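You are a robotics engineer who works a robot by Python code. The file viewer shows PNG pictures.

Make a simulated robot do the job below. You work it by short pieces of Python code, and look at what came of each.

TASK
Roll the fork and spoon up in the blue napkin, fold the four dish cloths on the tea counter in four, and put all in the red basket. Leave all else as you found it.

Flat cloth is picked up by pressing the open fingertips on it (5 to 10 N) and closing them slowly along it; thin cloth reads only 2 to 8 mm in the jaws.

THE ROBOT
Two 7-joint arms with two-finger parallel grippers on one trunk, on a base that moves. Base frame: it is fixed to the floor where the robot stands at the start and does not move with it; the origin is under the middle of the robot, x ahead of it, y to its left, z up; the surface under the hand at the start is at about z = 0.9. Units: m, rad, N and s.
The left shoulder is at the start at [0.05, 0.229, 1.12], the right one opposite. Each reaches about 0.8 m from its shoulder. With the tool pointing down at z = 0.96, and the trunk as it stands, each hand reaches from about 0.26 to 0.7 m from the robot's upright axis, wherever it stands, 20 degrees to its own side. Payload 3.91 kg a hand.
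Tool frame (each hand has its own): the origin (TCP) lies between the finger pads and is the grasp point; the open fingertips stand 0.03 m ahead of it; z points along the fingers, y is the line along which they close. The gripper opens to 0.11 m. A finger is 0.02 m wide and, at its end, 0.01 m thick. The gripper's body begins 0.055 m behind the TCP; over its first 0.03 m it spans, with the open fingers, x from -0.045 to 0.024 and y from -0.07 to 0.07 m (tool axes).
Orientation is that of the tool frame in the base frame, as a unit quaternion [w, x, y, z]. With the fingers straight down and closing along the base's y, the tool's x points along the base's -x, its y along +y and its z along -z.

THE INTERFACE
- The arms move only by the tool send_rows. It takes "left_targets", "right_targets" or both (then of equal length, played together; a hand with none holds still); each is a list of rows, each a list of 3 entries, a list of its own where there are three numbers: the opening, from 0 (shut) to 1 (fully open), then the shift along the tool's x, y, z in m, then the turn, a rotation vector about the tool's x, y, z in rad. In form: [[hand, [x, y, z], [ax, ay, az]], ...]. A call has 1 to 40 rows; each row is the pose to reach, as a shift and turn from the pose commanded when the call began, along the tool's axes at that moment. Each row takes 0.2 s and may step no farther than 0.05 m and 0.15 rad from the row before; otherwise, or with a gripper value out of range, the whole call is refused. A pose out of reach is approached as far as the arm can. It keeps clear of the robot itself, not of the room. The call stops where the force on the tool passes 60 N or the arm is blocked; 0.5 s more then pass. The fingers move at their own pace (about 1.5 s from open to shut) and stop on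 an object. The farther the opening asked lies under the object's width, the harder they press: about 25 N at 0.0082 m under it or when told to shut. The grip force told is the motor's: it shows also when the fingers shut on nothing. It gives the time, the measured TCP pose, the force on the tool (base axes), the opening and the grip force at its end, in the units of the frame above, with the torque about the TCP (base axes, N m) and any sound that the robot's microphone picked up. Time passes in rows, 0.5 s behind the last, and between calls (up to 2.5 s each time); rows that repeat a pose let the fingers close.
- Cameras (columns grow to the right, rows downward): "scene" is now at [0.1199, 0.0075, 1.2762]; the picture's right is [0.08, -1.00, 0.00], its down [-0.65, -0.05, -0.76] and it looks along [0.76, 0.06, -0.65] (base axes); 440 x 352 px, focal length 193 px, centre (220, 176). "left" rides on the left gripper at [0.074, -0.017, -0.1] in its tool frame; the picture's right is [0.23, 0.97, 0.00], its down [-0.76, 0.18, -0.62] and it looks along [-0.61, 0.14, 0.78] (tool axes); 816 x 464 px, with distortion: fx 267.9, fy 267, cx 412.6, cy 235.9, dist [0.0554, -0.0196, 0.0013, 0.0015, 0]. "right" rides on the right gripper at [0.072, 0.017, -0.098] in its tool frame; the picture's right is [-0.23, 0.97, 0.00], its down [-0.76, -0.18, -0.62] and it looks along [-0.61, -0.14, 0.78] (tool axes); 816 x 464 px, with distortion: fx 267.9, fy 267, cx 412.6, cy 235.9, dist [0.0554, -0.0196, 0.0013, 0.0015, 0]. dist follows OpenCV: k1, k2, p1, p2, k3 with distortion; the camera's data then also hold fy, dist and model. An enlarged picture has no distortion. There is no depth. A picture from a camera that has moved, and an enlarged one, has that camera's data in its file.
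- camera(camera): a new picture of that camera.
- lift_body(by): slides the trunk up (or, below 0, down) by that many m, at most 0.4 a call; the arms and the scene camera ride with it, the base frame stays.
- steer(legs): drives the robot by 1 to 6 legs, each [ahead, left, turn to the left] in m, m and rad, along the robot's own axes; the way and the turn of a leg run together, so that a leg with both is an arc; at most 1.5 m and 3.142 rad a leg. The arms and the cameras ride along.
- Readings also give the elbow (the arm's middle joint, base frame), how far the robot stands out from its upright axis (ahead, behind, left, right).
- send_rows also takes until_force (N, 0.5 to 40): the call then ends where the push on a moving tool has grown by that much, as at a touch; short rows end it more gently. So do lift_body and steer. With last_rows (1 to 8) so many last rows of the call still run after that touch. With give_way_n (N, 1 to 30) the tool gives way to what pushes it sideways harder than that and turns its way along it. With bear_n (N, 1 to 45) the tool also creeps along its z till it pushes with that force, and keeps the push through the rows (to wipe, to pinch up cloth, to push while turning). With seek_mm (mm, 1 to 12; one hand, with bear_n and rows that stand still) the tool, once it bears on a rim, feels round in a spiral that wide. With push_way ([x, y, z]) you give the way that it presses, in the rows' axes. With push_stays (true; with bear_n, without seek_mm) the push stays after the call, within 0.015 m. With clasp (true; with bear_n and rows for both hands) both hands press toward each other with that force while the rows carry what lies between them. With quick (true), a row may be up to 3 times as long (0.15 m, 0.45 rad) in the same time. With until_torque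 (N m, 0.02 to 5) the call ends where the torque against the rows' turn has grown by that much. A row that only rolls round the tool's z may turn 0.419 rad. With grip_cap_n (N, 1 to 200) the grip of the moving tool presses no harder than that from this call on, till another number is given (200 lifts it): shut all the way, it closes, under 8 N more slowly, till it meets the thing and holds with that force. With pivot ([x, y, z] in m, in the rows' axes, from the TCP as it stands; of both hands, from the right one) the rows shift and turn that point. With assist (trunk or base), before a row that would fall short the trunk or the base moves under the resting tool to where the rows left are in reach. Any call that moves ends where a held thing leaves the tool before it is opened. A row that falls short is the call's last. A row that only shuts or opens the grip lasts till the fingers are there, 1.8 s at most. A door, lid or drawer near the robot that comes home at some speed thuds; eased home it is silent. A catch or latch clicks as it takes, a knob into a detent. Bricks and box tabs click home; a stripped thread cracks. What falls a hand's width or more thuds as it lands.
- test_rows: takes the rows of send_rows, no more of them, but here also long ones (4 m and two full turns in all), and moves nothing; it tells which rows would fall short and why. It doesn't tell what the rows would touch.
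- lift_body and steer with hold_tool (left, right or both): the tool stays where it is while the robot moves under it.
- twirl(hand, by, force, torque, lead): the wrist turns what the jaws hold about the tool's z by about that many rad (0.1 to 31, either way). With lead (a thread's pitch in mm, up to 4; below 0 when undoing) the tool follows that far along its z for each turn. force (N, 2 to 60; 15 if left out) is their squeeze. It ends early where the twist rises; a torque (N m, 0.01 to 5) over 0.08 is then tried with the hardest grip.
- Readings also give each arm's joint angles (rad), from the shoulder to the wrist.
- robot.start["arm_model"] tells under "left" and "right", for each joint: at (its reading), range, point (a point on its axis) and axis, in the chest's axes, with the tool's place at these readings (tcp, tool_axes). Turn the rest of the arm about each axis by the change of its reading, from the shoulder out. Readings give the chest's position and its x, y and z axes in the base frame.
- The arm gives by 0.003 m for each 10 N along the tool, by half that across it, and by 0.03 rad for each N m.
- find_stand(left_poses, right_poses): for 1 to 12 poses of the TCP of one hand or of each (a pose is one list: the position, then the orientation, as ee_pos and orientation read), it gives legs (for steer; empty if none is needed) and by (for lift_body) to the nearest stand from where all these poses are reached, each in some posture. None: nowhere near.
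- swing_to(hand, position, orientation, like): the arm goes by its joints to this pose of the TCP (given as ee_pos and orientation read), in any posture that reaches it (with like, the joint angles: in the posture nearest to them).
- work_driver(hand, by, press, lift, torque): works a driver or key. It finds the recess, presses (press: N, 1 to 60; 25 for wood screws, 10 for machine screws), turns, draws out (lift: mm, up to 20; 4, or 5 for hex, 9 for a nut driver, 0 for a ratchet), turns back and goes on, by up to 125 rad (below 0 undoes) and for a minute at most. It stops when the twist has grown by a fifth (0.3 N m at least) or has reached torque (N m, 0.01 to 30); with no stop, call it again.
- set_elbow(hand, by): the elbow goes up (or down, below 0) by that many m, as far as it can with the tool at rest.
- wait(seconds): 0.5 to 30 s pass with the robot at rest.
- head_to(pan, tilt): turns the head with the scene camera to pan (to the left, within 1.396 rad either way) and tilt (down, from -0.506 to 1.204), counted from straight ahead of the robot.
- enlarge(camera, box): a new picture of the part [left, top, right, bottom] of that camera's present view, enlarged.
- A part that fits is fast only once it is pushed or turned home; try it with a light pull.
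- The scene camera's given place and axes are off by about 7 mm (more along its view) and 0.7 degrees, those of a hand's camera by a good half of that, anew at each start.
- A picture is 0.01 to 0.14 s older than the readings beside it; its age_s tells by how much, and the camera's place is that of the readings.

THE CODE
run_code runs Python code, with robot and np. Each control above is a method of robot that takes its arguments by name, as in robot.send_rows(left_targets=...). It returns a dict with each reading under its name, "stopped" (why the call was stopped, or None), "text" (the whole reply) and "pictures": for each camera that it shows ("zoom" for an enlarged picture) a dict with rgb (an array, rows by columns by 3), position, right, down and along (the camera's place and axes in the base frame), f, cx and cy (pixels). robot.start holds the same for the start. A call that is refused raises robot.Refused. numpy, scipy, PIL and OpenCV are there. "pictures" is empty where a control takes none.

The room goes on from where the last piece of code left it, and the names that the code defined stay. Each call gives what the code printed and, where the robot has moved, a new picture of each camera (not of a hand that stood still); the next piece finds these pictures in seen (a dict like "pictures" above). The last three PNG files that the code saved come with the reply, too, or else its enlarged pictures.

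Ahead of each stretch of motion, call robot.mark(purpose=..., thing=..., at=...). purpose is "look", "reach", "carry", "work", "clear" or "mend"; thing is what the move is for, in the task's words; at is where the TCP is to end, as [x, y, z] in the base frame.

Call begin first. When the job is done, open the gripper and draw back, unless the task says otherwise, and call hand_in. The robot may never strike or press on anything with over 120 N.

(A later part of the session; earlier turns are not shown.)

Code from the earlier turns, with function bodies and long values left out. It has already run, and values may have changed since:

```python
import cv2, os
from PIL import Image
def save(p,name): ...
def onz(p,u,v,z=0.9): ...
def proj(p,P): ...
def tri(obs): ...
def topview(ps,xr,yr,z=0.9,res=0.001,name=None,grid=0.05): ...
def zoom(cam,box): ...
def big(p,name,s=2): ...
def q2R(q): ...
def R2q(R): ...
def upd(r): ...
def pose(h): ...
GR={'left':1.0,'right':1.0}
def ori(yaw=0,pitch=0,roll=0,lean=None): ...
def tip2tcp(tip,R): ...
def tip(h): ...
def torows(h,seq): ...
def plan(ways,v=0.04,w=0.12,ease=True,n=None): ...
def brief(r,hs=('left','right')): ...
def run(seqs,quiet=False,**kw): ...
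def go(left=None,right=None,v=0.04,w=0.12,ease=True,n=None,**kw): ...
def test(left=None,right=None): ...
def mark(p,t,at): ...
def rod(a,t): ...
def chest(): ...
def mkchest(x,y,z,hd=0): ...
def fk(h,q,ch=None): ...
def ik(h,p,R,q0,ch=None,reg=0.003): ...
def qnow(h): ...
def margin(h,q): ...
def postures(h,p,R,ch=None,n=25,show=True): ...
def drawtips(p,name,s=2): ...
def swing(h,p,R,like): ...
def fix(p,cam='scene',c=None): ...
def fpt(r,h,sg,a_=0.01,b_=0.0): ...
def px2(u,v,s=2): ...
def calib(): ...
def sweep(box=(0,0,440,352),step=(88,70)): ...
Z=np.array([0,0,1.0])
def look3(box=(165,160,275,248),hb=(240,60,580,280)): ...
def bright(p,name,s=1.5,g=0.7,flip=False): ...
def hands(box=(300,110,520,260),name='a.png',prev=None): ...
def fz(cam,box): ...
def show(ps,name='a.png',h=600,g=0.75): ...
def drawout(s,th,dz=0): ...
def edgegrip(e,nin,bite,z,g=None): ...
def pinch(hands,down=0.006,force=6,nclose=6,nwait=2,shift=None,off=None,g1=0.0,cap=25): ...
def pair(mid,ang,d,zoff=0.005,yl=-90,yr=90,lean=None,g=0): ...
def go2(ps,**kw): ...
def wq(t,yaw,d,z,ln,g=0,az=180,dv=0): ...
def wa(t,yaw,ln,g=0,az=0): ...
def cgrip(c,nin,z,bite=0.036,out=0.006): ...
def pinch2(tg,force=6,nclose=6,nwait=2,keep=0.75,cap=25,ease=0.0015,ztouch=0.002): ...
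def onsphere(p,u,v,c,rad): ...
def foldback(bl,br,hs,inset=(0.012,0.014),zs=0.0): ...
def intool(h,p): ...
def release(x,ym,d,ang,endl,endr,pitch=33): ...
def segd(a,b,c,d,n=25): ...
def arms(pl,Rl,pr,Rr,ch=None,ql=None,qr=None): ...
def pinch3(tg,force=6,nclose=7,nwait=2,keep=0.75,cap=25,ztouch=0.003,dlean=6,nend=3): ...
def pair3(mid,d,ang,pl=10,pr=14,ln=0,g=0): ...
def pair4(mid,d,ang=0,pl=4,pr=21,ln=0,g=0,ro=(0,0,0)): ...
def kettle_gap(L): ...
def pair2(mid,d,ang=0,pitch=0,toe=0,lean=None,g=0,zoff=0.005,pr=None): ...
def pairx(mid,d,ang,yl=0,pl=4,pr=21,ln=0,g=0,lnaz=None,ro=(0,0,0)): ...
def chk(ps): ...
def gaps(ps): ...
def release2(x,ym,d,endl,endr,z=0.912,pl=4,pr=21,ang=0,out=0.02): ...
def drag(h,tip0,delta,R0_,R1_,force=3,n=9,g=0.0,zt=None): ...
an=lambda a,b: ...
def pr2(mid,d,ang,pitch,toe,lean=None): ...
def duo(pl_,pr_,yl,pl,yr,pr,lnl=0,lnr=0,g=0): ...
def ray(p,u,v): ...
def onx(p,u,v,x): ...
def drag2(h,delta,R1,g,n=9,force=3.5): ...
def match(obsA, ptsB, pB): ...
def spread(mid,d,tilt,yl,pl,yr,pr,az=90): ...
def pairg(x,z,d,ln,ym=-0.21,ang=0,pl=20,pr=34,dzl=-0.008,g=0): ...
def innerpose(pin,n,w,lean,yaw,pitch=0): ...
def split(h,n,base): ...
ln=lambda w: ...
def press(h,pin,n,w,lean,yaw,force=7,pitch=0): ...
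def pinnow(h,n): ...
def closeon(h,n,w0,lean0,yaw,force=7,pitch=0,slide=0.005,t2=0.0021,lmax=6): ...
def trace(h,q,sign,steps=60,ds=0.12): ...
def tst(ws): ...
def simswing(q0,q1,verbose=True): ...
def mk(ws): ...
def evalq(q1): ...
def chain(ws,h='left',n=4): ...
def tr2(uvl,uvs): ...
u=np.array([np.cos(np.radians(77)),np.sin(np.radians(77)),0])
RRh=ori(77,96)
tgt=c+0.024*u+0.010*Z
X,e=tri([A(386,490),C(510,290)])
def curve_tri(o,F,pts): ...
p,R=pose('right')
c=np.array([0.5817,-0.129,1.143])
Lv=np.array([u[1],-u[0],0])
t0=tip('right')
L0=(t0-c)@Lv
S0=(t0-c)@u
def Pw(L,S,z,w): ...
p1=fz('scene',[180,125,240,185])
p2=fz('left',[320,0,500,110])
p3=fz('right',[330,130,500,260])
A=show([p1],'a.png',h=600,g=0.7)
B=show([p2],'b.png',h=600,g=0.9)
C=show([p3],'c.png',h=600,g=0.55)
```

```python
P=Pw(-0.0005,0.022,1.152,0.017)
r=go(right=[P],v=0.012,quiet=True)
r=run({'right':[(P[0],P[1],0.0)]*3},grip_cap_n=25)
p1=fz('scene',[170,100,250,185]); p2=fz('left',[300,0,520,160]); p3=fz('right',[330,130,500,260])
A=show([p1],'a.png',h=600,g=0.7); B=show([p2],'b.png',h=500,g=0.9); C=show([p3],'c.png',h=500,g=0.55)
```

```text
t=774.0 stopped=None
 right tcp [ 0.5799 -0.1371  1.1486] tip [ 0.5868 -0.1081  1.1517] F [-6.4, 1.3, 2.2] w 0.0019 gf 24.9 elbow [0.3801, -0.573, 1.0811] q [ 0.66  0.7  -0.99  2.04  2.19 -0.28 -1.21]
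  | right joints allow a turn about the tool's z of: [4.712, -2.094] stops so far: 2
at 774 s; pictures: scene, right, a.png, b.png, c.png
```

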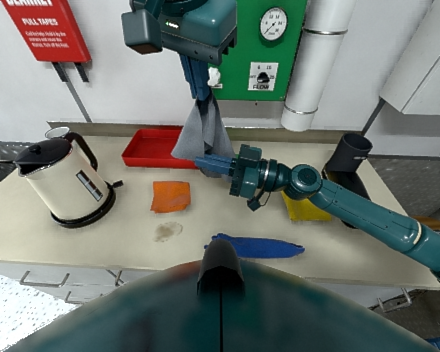

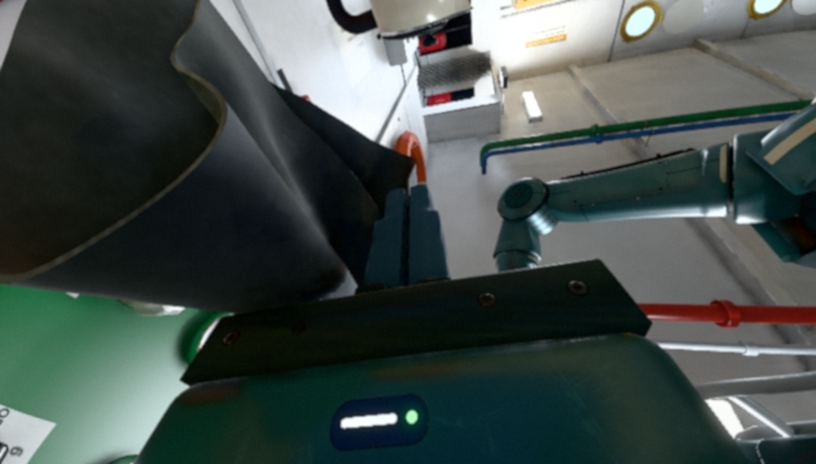

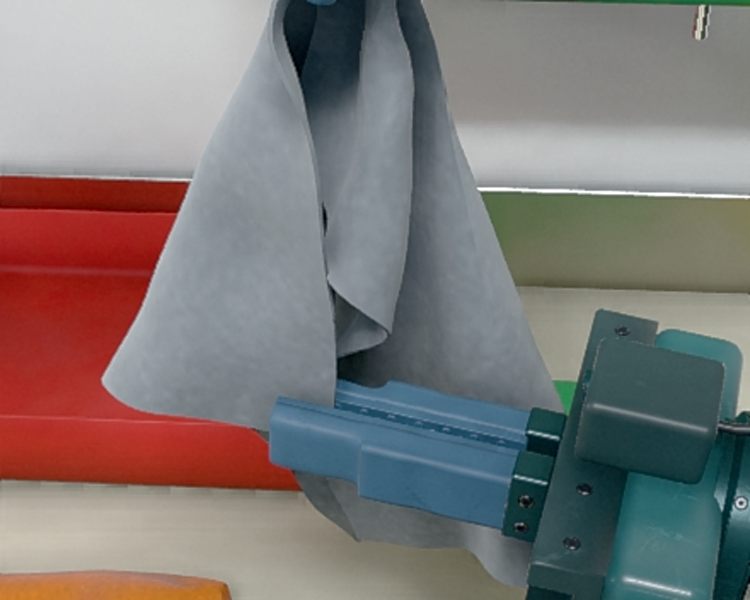

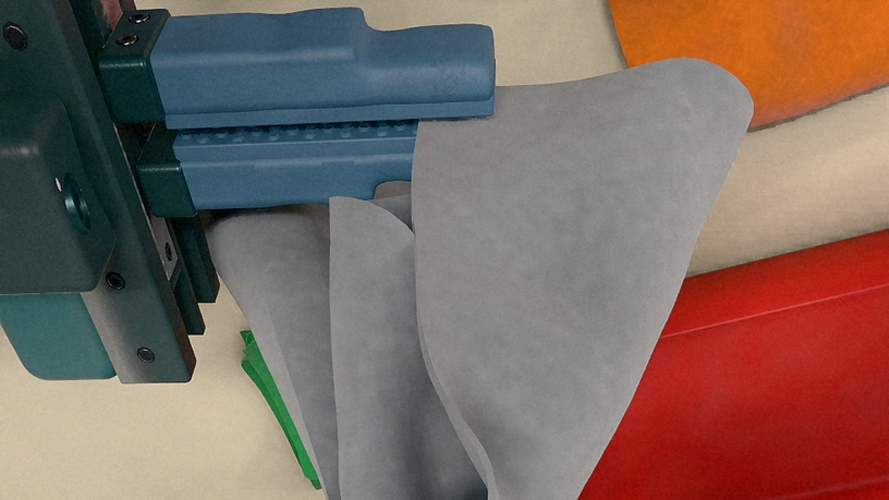

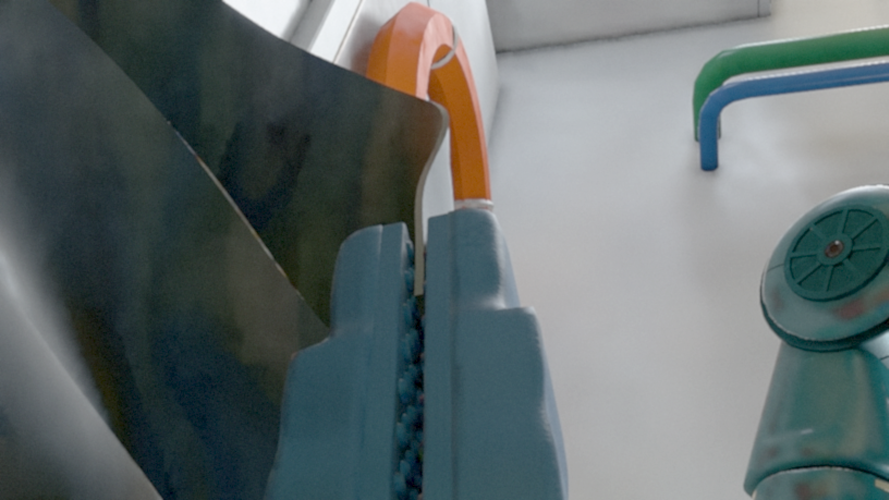

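```python
Rl0=pose('left')[1]
def TP(p,R,g): return (tip2tcp(p,R),R,g)
L1=TP((0.60,-0.085,1.27),ori(-42,24,lean=(0,8)),0); R1=TP((0.585,-0.175,1.225),ori(80,58),0)
L2=TP((0.585,-0.04,1.23),ori(-65,45),0.22); R2=TP((0.58,-0.25,1.27),ori(86,30),0)
L3=TP((0.57,-0.07,1.10),ori(-80,80),0.22); R3=TP((0.58,-0.27,1.28),ori(90,18),0)
ws=[(L1,R1),(L2,R2),(L3,R3)]
print(gaps(ws))
chain([(a[0]+a[1].apply([0,0,0.03]),a[1]) for a,b in ws],'left')
chain([(b[0]+b[1].apply([0,0,0.03]),b[1]) for a,b in ws],'right')
test(left=[w[0] for w in ws],right=[w[1] for w in ws]);
```

```text
[(np.float64(0.292), np.float64(0.26), np.float64(0.0)), (np.float64(0.405), np.float64(0.254), np.float64(0.0)), (np.float64(0.515), np.float64(0.117), np.float64(0.0))]
[ 1.85  0.67 -1.22  2.02  1.62 -1.58  0.64] 0.0 [0.461 0.25  1.348]
[ 1.51  1.1  -1.07  2.16  1.83 -1.17 -0.03] 0.0 [0.377 0.339 1.27 ]
[ 0.57  1.12 -0.85  2.06  2.43 -0.62 -1.36] 0.0 [0.309 0.344 1.153]
[ 1.62  0.93 -1.38  2.08  1.98 -0.77 -0.32] 0.0 [ 0.421 -0.623  1.284]
[ 1.91  0.82 -1.38  1.84  2.13 -1.44 -0.38] 0.0 [ 0.43 -0.6   1.35]
[ 2.    0.73 -1.42  1.74  2.12 -1.65 -0.43] 0.0 [ 0.44  -0.578  1.375]
every row is in reach
at 775 s; pictures: scene
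```

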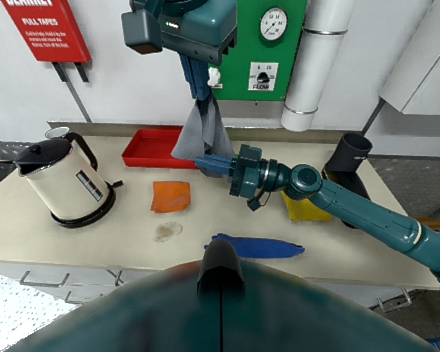

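```python
mark('carry','grey dish cloth',R3[0])
L2=TP((0.585,-0.02,1.235),ori(-62,42),0.22)
L15=TP((0.60,-0.078,1.268),ori(-44,25,lean=(0,7)),0.2); R15=TP((0.585,-0.185,1.232),ori(81,55),0)
s1=plan({'left':[L1],'right':[R1]},v=0.03,w=0.12)
r=run(s1,quiet=True)
print(r['stopped'],r['left_ft_force'],r['right_ft_force'],r['left_grip_width'],r['right_grip_width'])
if not r['stopped']:
    GR['left']=0.2
    s2=plan({'left':[L15,L2],'right':[R15,R3]},v=[0.004,0.03],w=0.12)
    r=run(s2)
p1=fz('scene',[170,40,330,220]); A=show([p1],'a.png',h=800,g=0.7)
```

```text
None [0.1, -0.5, -0.3] [-3.9, 1.4, 0.3] 0.0024 0.0019
t=779.2 stopped=None
 left tcp [ 0.5762 -0.0026  1.2582] tip [ 0.5856 -0.0204  1.236 ] F [0.2, -0.5, 0.1] w 0.0223 gf 0.1 elbow [0.372, 0.3419, 1.2709] q [ 1.52  1.11 -1.03  2.14  1.84 -1.25 -0.  ]
 right tcp [ 0.581  -0.2793  1.3093] tip [ 0.5809 -0.2699  1.2808] F [-0.8, 0.4, 0.0] w 0.0019 gf 25.9 elbow [0.4331, -0.5792, 1.3859] q [ 2.06  0.73 -1.5   1.73  2.17 -1.61 -0.47]
  | left joints allow a turn about the tool's z of: [2.967, -2.967] right joints allow a turn about the tool's z of: [4.014, -2.618] stops so far: 2
at 779 s; pictures: scene, right, left, a.png
```

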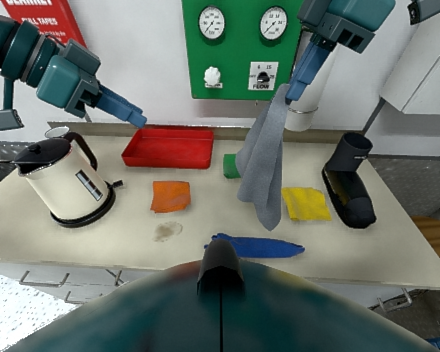

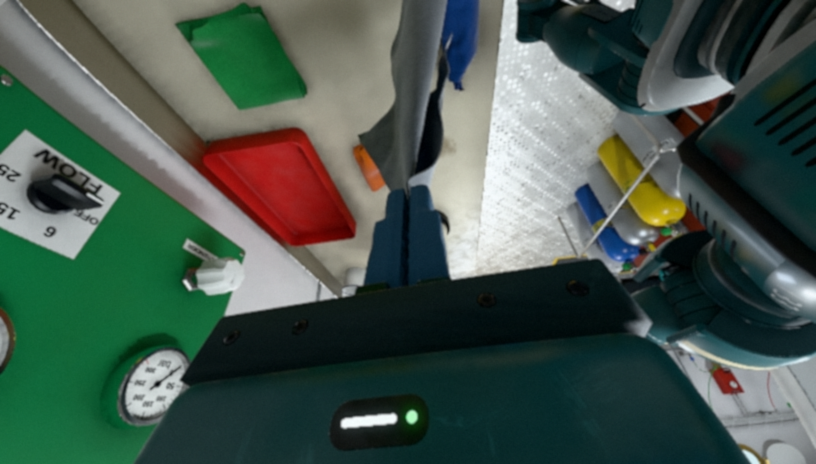

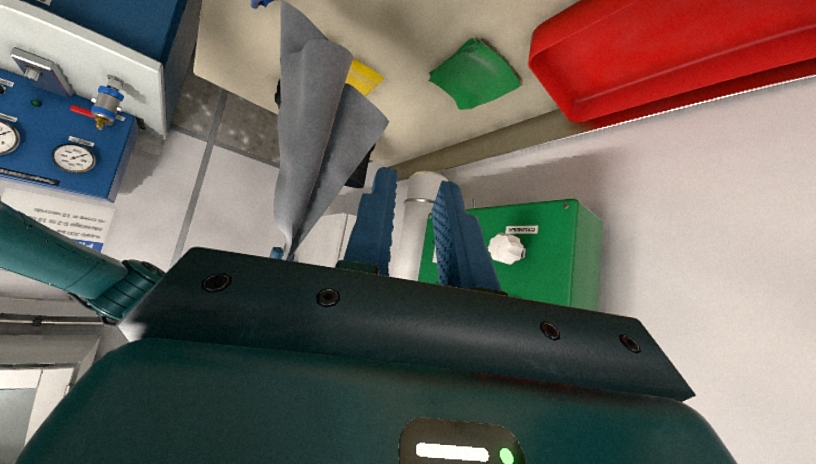

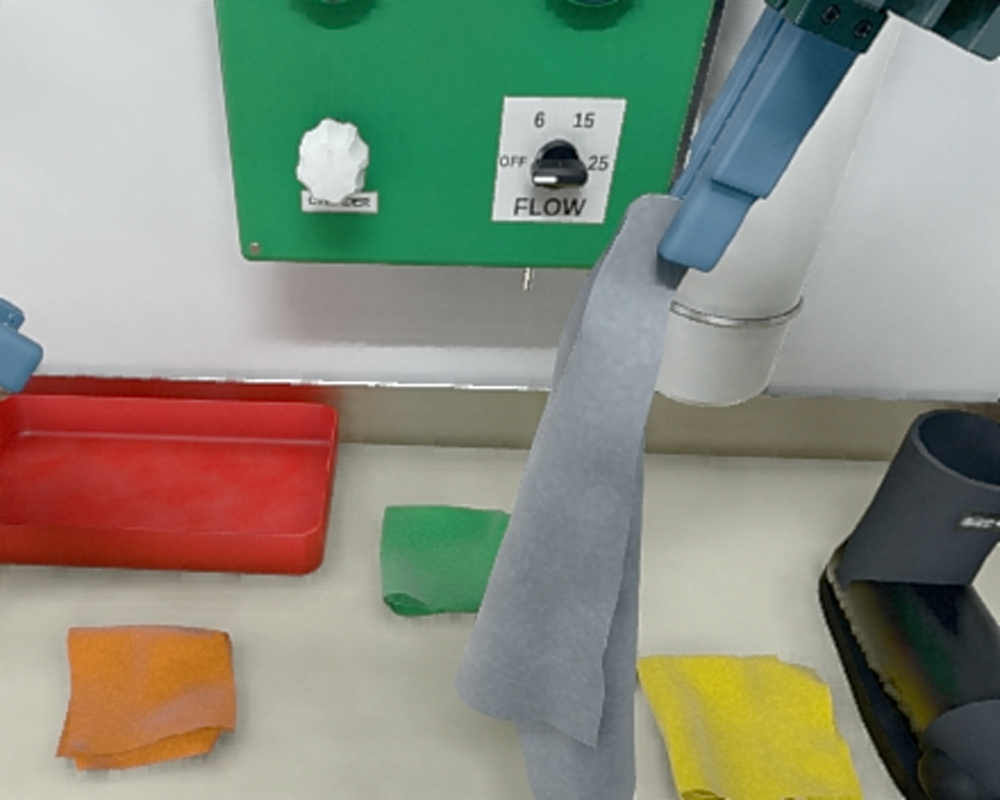

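```python
p1=fz('scene',[205,75,315,240]); p2=fz('left',[230,0,430,275]); p3=fz('right',[330,0,490,215])
A=show([p1],'a.png',h=900,g=0.7); B=show([p2],'b.png',h=900,g=0.8); C=show([p3],'c.png',h=800,g=0.55)
```

```text
at 782 s; pictures: a.png, b.png, c.png
```

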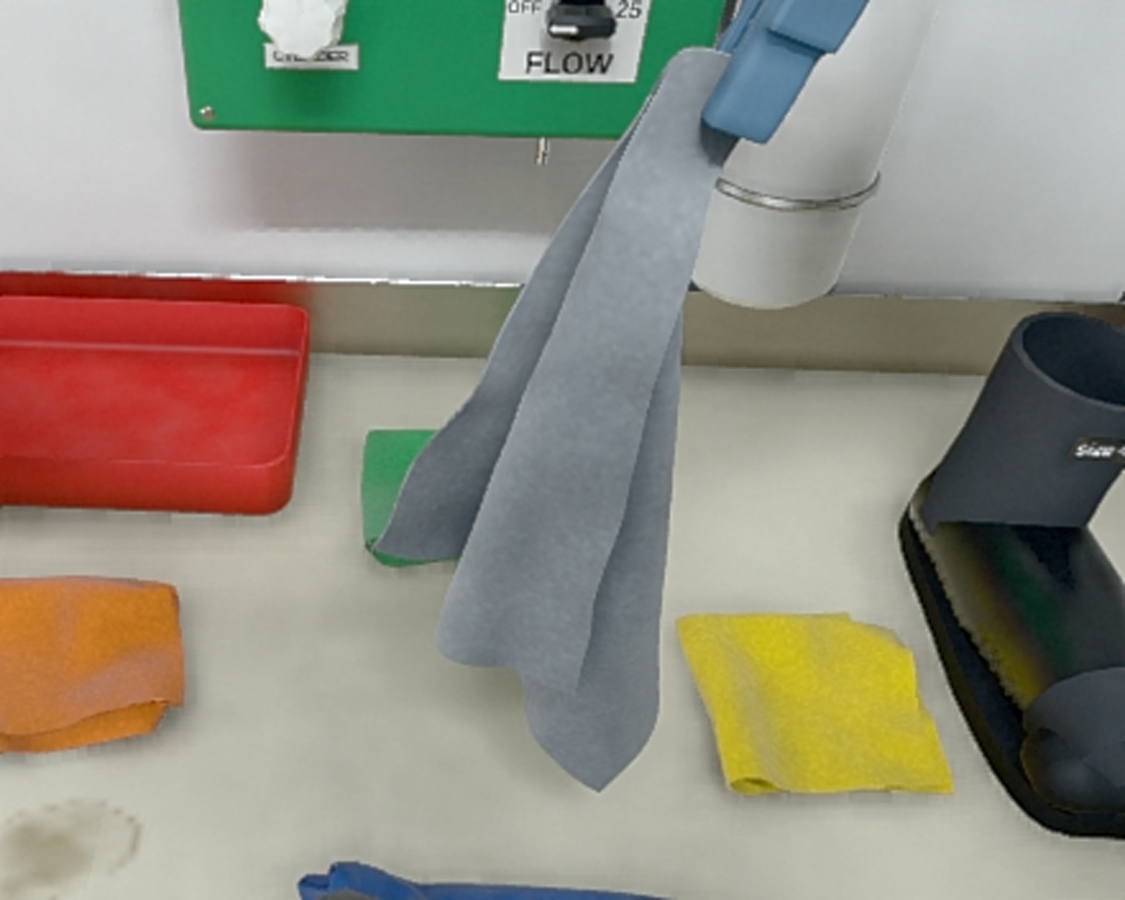

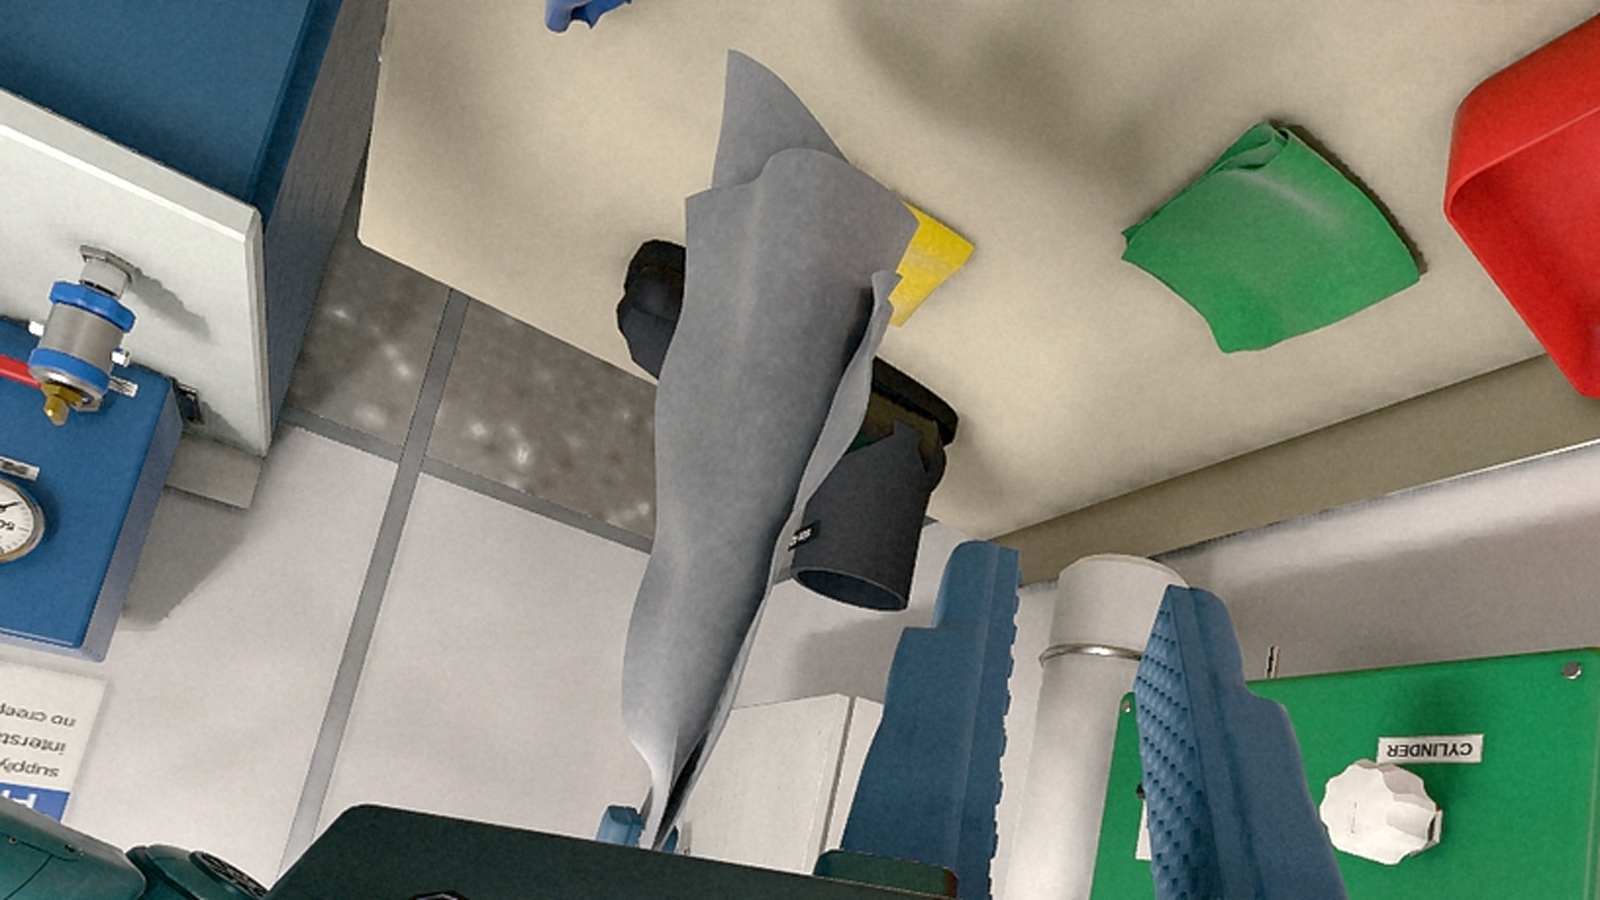

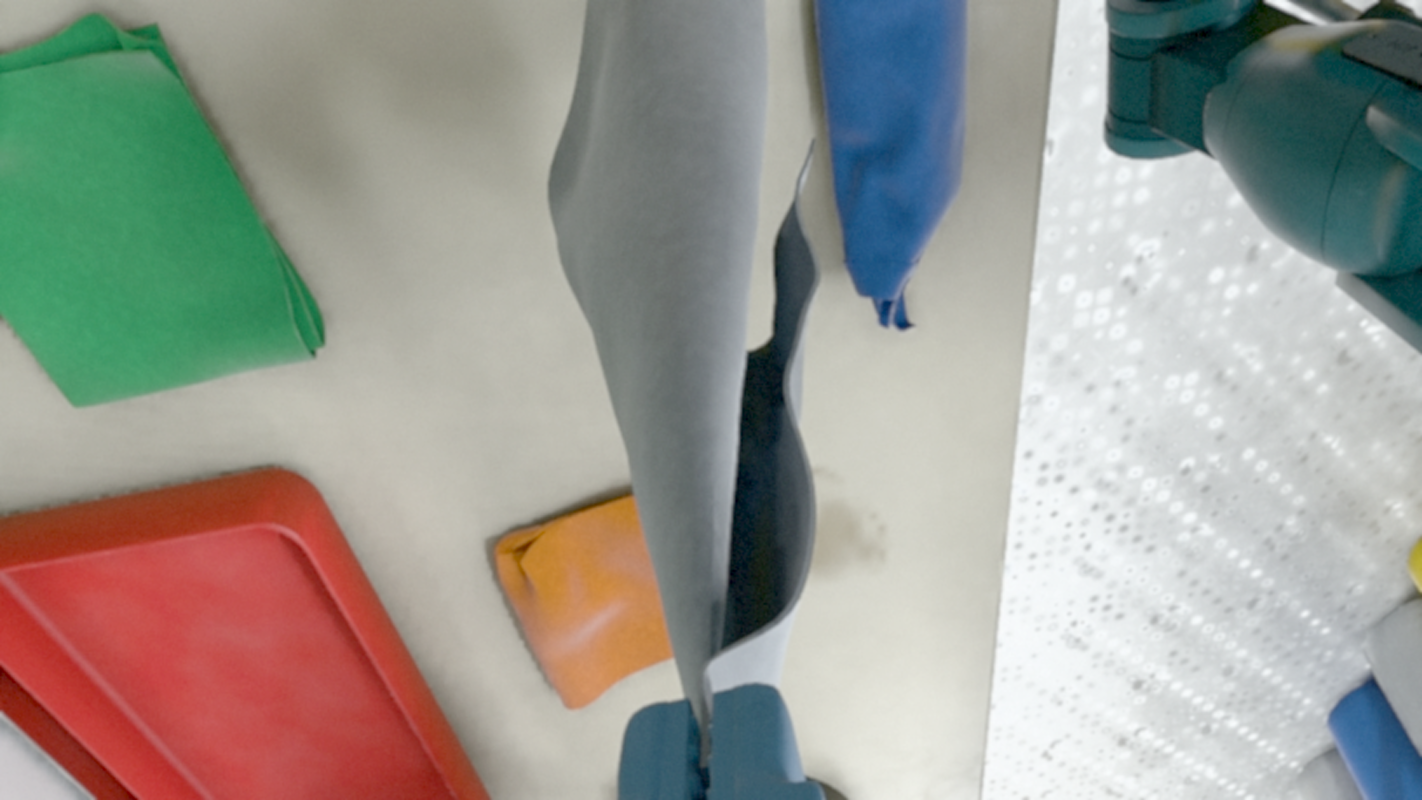

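```python
p1=fz('scene',[205,75,315,240]); p2=fz('left',[260,0,430,200]); p3=fz('right',[300,40,470,215])
A=show([p1],'a.png',h=800,g=0.7); B=show([p2],'b.png',h=800,g=0.8); C=show([p3],'c.png',h=600,g=0.55)
```

```text
at 785 s; pictures: a.png, b.png, c.png
```

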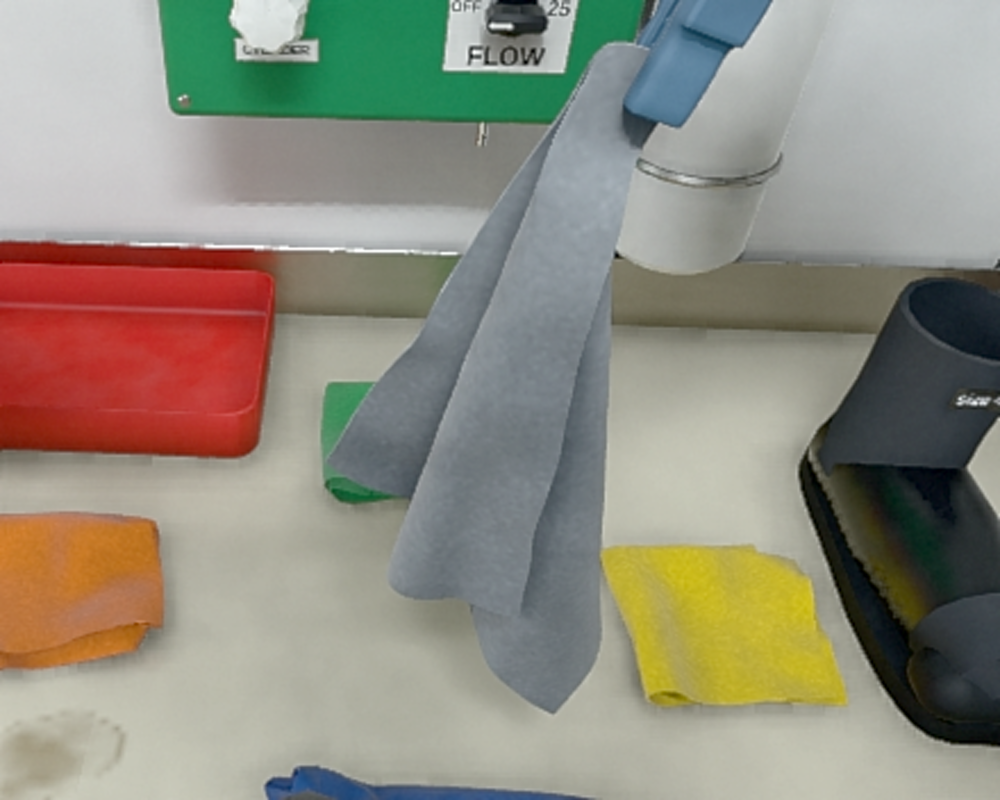

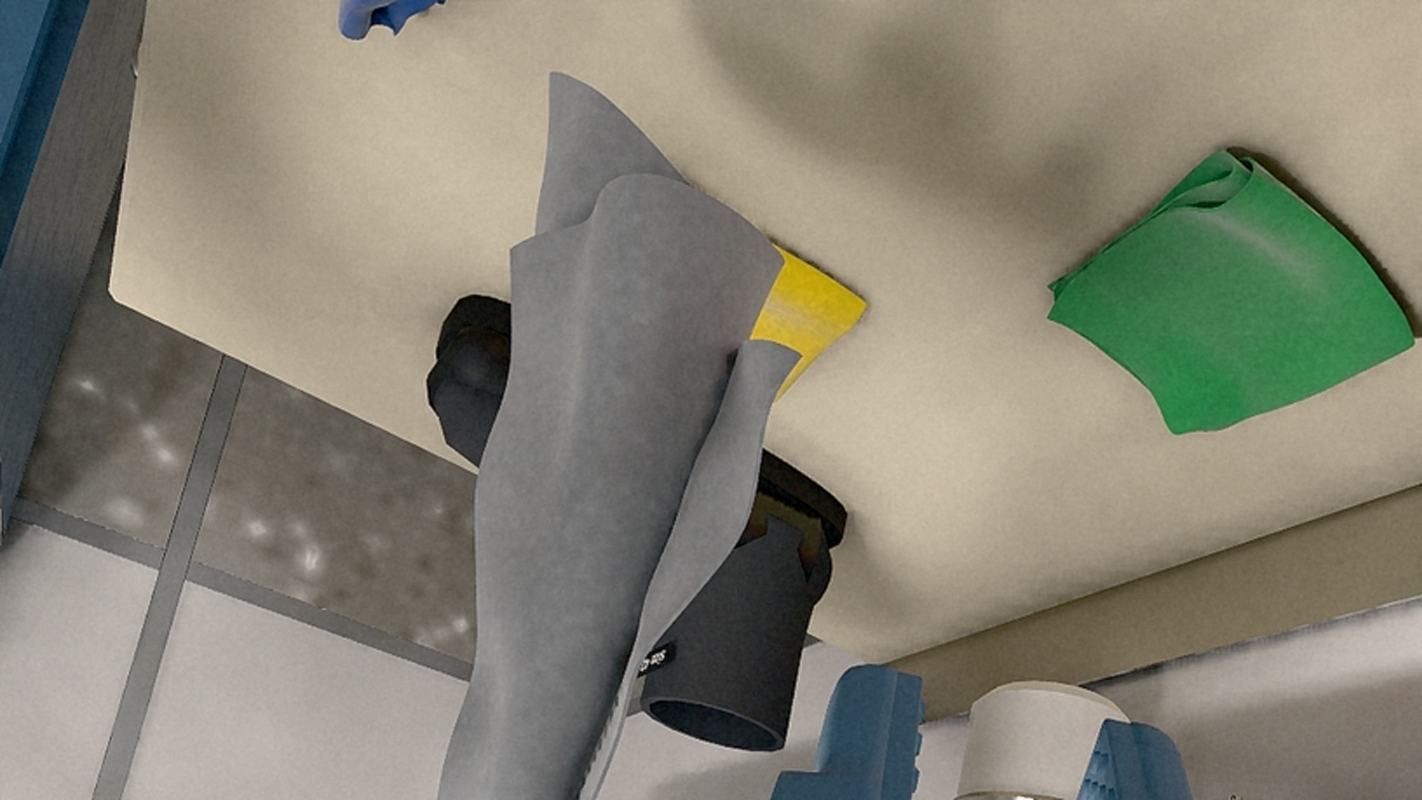

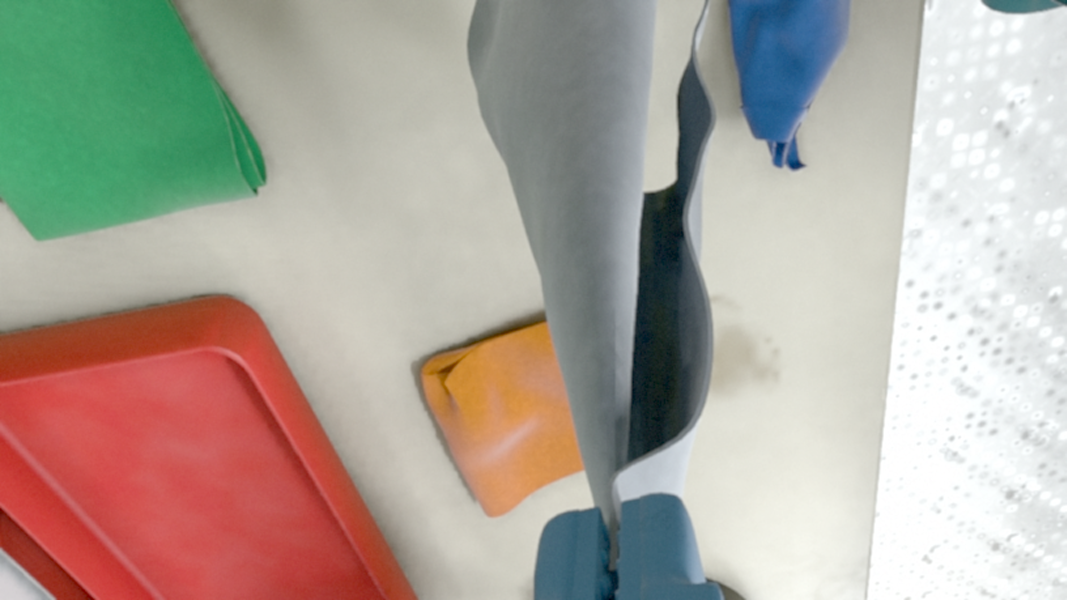

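```python
X,e=tri([A(326,462),B(802,355)]); print('far',np.round(X,4),np.round(e,4))
X,e=tri([A(521,615),B(511,249)]); print('near',np.round(X,4),np.round(e,4))
X,e=tri([A(553,713),B(550,72)]); print('bottom',np.round(X,4),np.round(e,4))
ims=[]
for k in range(8):
    p=robot.camera(camera='left')['pictures']['left']; ims.append(cv2.resize(p['rgb'][30:190,320:410],None,fx=2.5,fy=2.5,interpolation=cv2.INTER_CUBIC))
Image.fromarray(np.hstack(ims)).save('d.png')
```

```text
far [ 0.6052 -0.1668  1.0886] [0.0035 0.0035]
near [ 0.5433 -0.2595  1.0431] [0.0062 0.0062]
bottom [ 0.5446 -0.2935  0.9494] [0.0059 0.0059]
at 785 s; pictures: d.png
```

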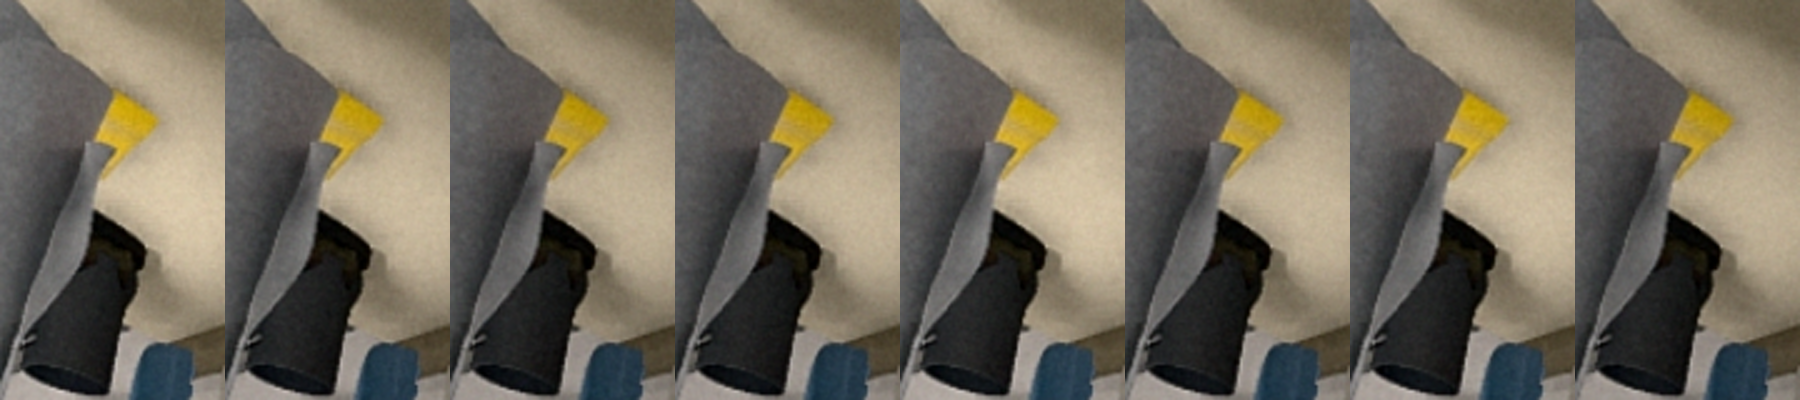

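```python
for uv in ((345,430),(370,390),(395,360),(415,342),(440,295),(470,245)):
    b=curve_tri(A(*uv),B,[(802,355),(775,400),(760,460),(750,515),(730,555),(690,605),(640,670),(600,780)]); print('up',uv,np.round(b[0],4),round(b[1],4),np.round(b[2]))
for uv in ((345,478),(370,490),(400,497)):
    b=curve_tri(A(*uv),B,[(802,355),(790,346),(770,341),(750,340),(735,350)]); print('low',uv,np.round(b[0],4),round(b[1],4),np.round(b[2]))
print(p2['position'])
```

```text
up (345, 430) [ 0.601  -0.1759  1.1186] 0.0 [758. 474.]
up (370, 390) [ 0.5995 -0.1861  1.1443] 0.0 [719. 569.]
up (395, 360) [ 0.5907 -0.1949  1.1682] 0.0 [659. 645.]
up (415, 342) [ 0.5885 -0.2021  1.1795] 0.0001 [634. 687.]
up (440, 295) [ 0.5877 -0.2097  1.2027] 0.0001 [604. 770.]
up (470, 245) [ 0.5944 -0.2201  1.2107] 0.0087 [600. 780.]
low (345, 478) [ 0.6076 -0.1772  1.0784] 0.0009 [802. 355.]
low (370, 490) [ 0.611  -0.1907  1.0673] 0.0 [798. 352.]
low (400, 497) [ 0.6179 -0.2076  1.0547] 0.0 [800. 354.]
[0.50353873 0.0965642  1.28401368]
at 785 s; pictures: none, as the robot has not moved
```

```python
c=np.array([0.605,-0.167,1.089]); RLh=ori(-88,64); d_=RLh.apply([0,0,1]); a_=-RLh.apply([1,0,0]); print(d_,a_)
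Pa=TP(c-0.075*d_+0.02*a_,ori(-82,60),0.027/0.11); Pb=TP(c-0.028*d_+0.009*a_,RLh,0.027/0.11)
Rn=(pose('right')[0],pose('right')[1],0)
print(gaps([(Pa,Rn),(Pb,Rn)]))
mark('reach','grey dish cloth',tip2tcp(c+0.022*d_+0.009*a_,RLh))
r=go(left=[Pa,Pb],v=[0.04,0.025])
p1=fz('scene',[205,120,285,200]); p2=fz('left',[320,80,510,240])
A=show([p1],'a.png',h=600,g=0.7); B=show([p2],'b.png',h=600,g=0.8)
```

```text
[ 0.03136746 -0.89824653 -0.43837115] [ 0.01529893 -0.4381041   0.89879405]
[(np.float64(0.415), np.float64(0.16), np.float64(0.0)), (np.float64(0.413), np.float64(0.137), np.float64(0.0))]
t=787.0 stopped=None
 left tcp [ 0.6031 -0.1187  1.1213] tip [ 0.604  -0.1456  1.1081] F [0.1, -0.4, 0.0] w 0.0253 gf 0.0 elbow [0.416, 0.2878, 1.1659] q [ 1.05  0.83 -1.13  1.91  1.97 -0.81 -0.81]
  | left joints allow a turn about the tool's z of: [2.269, -4.363] stops so far: 2
at 787 s; pictures: scene, left, a.png, b.png
```

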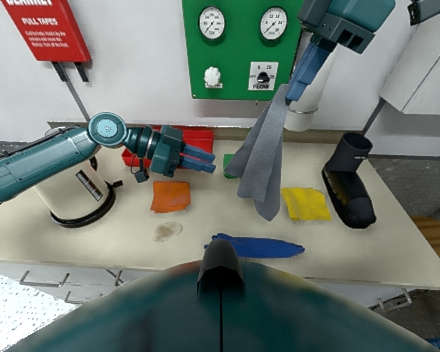

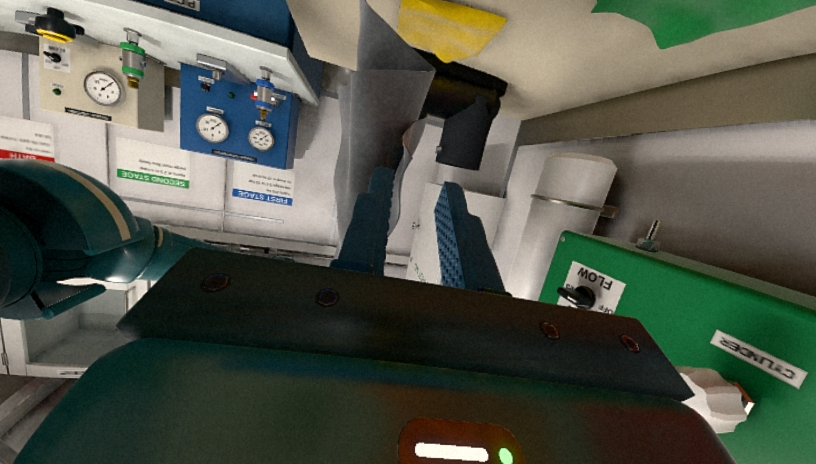

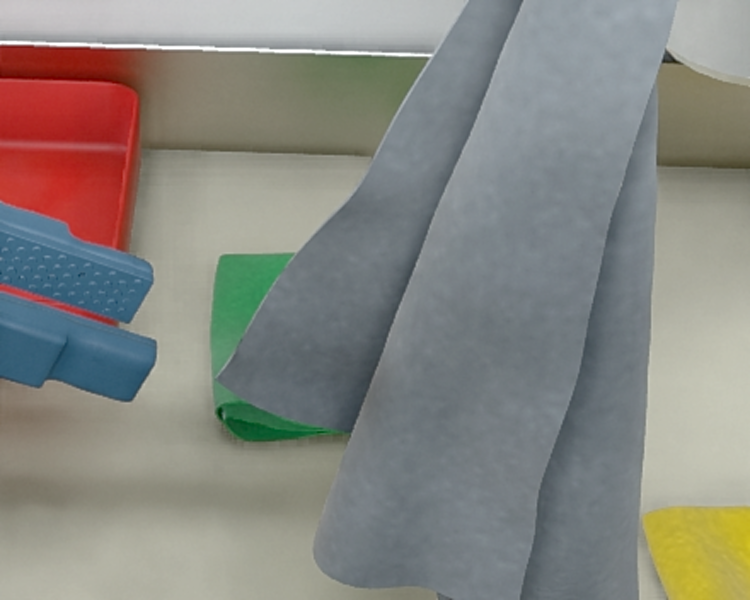

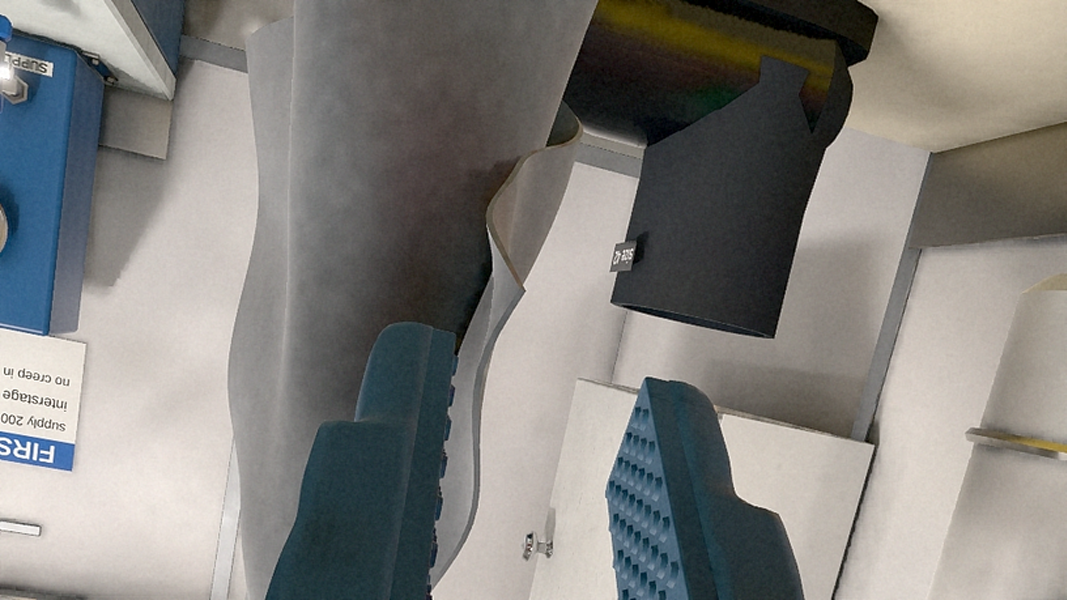

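```python
X,e=tri([A(216,378),B(524,290)]); print(np.round(X,4),np.round(e,4))
p,R=pose('left'); print('tool',np.round(R.inv().apply(X-tip('left')),4))
for uv in ((260,404),(300,421),(340,431)):
    b=curve_tri(A(*uv),B,[(524,290),(500,250),(487,215),(500,185),(525,155),(570,143),(582,130)]); print('low',uv,np.round(b[0],4),round(b[1],4),np.round(b[2]),np.round(R.inv().apply(b[0]-tip('left')),4))
for uv in ((245,335),(285,270)):
    b=curve_tri(A(*uv),B,[(524,290),(497,335),(480,400),(477,500),(450,560)]); print('up',uv,np.round(b[0],4),round(b[1],4),np.round(b[2]),np.round(R.inv().apply(b[0]-tip('left')),4))
for s in (-1,1):
    for dx in (-0.01,0.01):
        t=tip('left')+s*R.apply([0,1,0])*0.0126+R.apply([dx,0,0])
        print(s,dx,np.round(t,4),proj(p2,t)*600/459,proj(p1,t)*600/352)
```

```text
[ 0.6034 -0.1672  1.0913] [0.0024 0.0024]
tool [ 0.0056 -0.0013  0.0267]
low (260, 404) [ 0.6006 -0.1811  1.086 ] 0.0 [512. 271.] [ 0.0043 -0.0045  0.0415]
low (300, 421) [ 0.5982 -0.194   1.0807] 0.0 [497. 243.] [ 0.0034 -0.0073  0.0553]
low (340, 431) [ 0.5976 -0.207   1.0767] 0.0 [491. 227.] [ 0.0013 -0.0084  0.0687]
up (245, 335) [ 0.6001 -0.1754  1.1165] 0.0 [479. 446.] [-0.0205 -0.0048  0.0229]
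up (285, 270) [ 0.6007 -0.1864  1.1405] 0.0009 [450. 560.] [-0.0469 -0.0045  0.0223]
-1 -0.01 [ 0.5915 -0.1504  1.1171] [[435.60357252 456.76185718]] [[161.52716552 352.74221107]]
-1 0.01 [ 0.5913 -0.1416  1.0991] [[460.54765634 336.16957082]] [[133.3458272  395.46277657]]
1 -0.01 [ 0.6167 -0.1496  1.1171] [[597.31119729 488.62504733]] [[159.95753394 295.91036067]]
1 0.01 [ 0.6164 -0.1409  1.0992] [[635.4668425  373.74191403]] [[132.8777082  338.62185948]]
at 787 s; pictures: none, as the robot has not moved
```

```python
t1=tip('left')+R.apply([-0.003,-0.0035,0.0487]); P=TP(t1,R,0.018/0.11)
r=go(left=[P],v=0.014,quiet=True)
p2a=fz('left',[340,120,490,240])
r=run({'left':[(P[0],P[1],0.0)]*3},grip_cap_n=25)
p1=fz('scene',[205,120,285,200]); p2=fz('left',[340,120,490,240])
A=show([p1],'a.png',h=600,g=0.7); B=show([p2a,p2],'b.png',h=500,g=0.7)
```

```text
t=789.1 stopped=None
 left tcp [ 0.6008 -0.1645  1.1025] tip [ 0.6016 -0.1914  1.0893] F [0.3, -0.4, -0.1] w 0.0019 gf 25.1 elbow [0.437, 0.2599, 1.1531] q [ 1.05  0.71 -1.19  1.88  1.84 -0.74 -0.72]
  | left joints allow a turn about the tool's z of: [2.269, -4.363] stops so far: 2
at 789 s; pictures: scene, left, a.png, b.png
```

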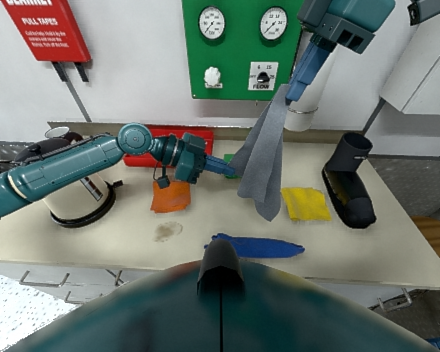

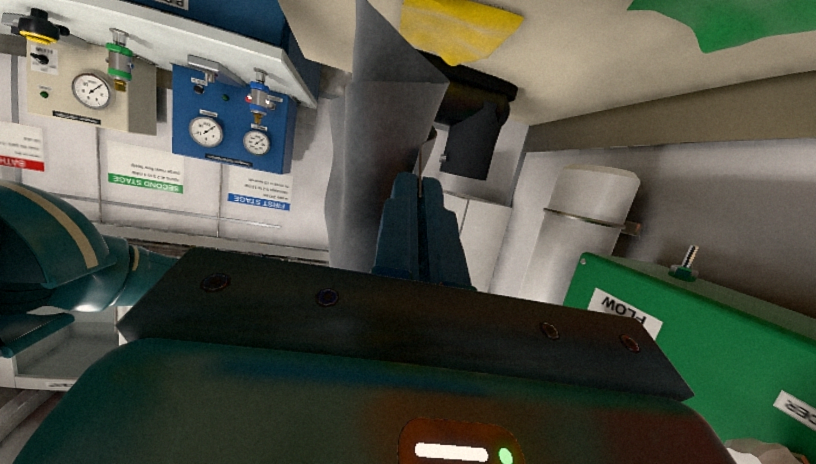

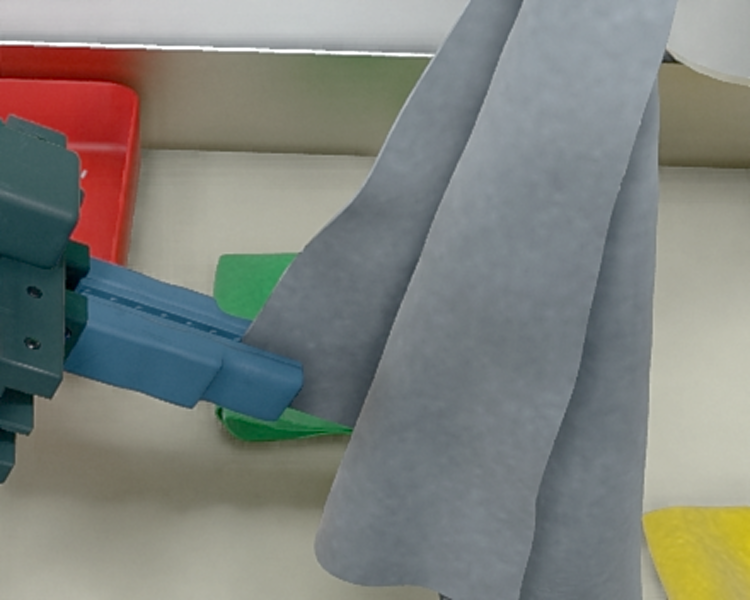

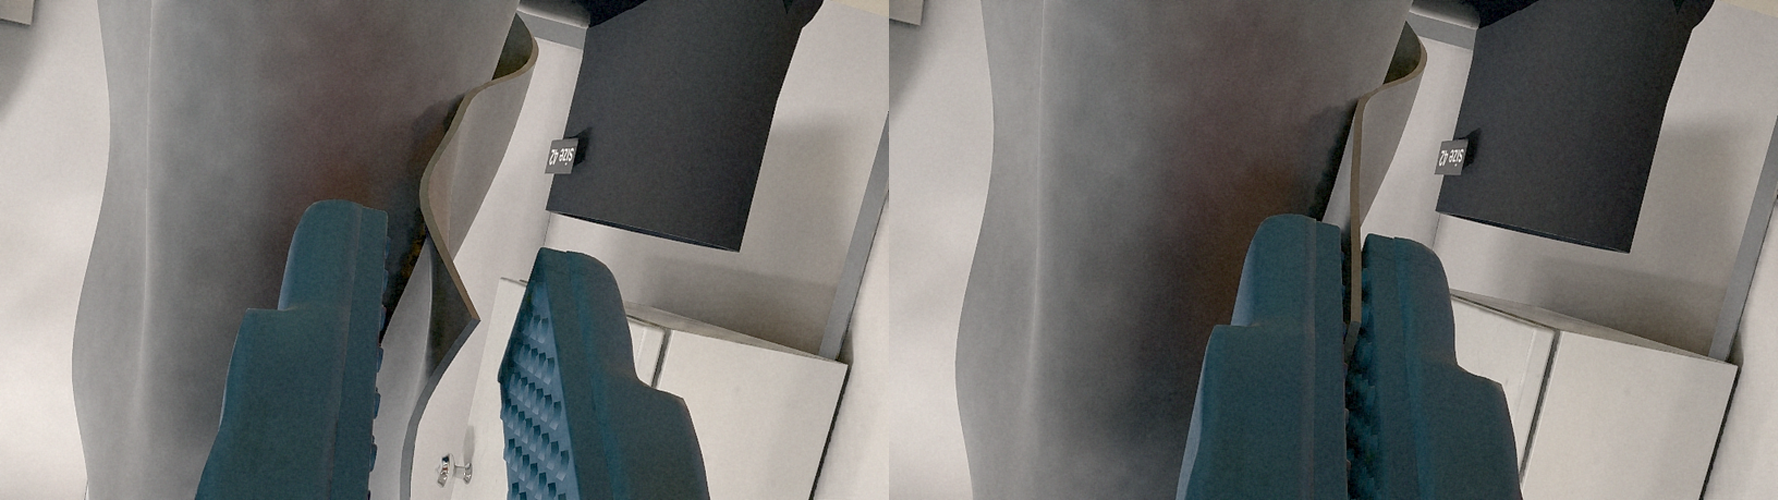

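```python
ws=[spread((0.585,-0.22,1.19),0.21,45,-89,48,90,18),spread((0.565,-0.215,1.19),0.215,20,-90,30,90,18),spread((0.54,-0.21,1.185),0.222,0,-90,16,90,18)]
print(gaps(ws))
chain([(a[0]+a[1].apply([0,0,0.03]),a[1]) for a,b in ws],'left'); chain([(b[0]+b[1].apply([0,0,0.03]),b[1]) for a,b in ws],'right')
mark('work','grey dish cloth',ws[-1][0][0])
r=go2(ws,v=0.025,w=0.1)
print(np.linalg.norm(tip('left')-tip('right')))
p1=fz('scene',[130,70,330,250]); A=show([p1],'a.png',h=800,g=0.7)
```

```text
[(np.float64(0.379), np.float64(0.163), np.float64(0.0)), (np.float64(0.348), np.float64(0.195), np.float64(0.0)), (np.float64(0.318), np.float64(0.222), np.float64(0.0))]
[ 1.28  0.79 -1.23  1.99  1.79 -1.   -0.48] 0.0 [0.443 0.278 1.208]
[ 1.53  0.74 -1.27  2.01  1.81 -1.33 -0.3 ] 0.0 [0.461 0.266 1.264]
[ 1.71  0.64 -1.29  2.    1.87 -1.57 -0.15] 0.0 [0.475 0.242 1.31 ]
[ 2.04  0.8  -1.51  1.75  2.14 -1.62 -0.51] 0.0 [ 0.424 -0.595  1.375]
[ 2.    0.92 -1.53  1.91  2.11 -1.56 -0.51] 0.0 [ 0.403 -0.622  1.354]
[ 1.95  1.02 -1.56  2.07  2.05 -1.48 -0.48] 0.0 [ 0.387 -0.64   1.335]
t=791.5 stopped=None
 left tcp [ 0.5398 -0.0902  1.214 ] tip [ 0.54   -0.0984  1.1851] F [0.1, -0.3, -0.1] w 0.0019 gf 24.5 elbow [0.4751, 0.243, 1.3111] q [ 1.71  0.65 -1.3   2.01  1.87 -1.57 -0.14]
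 right tcp [ 0.5392 -0.3301  1.2175] tip [ 0.539  -0.3209  1.1889] F [-0.8, 0.4, 0.4] w 0.0019 gf 24.9 elbow [0.3862, -0.6389, 1.339] q [ 1.97  1.01 -1.59  2.07  2.06 -1.48 -0.48]
  | left joints allow a turn about the tool's z of: [2.793, -3.84] right joints allow a turn about the tool's z of: [3.84, -2.618] stops so far: 2
0.22260365819048952
at 792 s; pictures: scene, right, left, a.png
```

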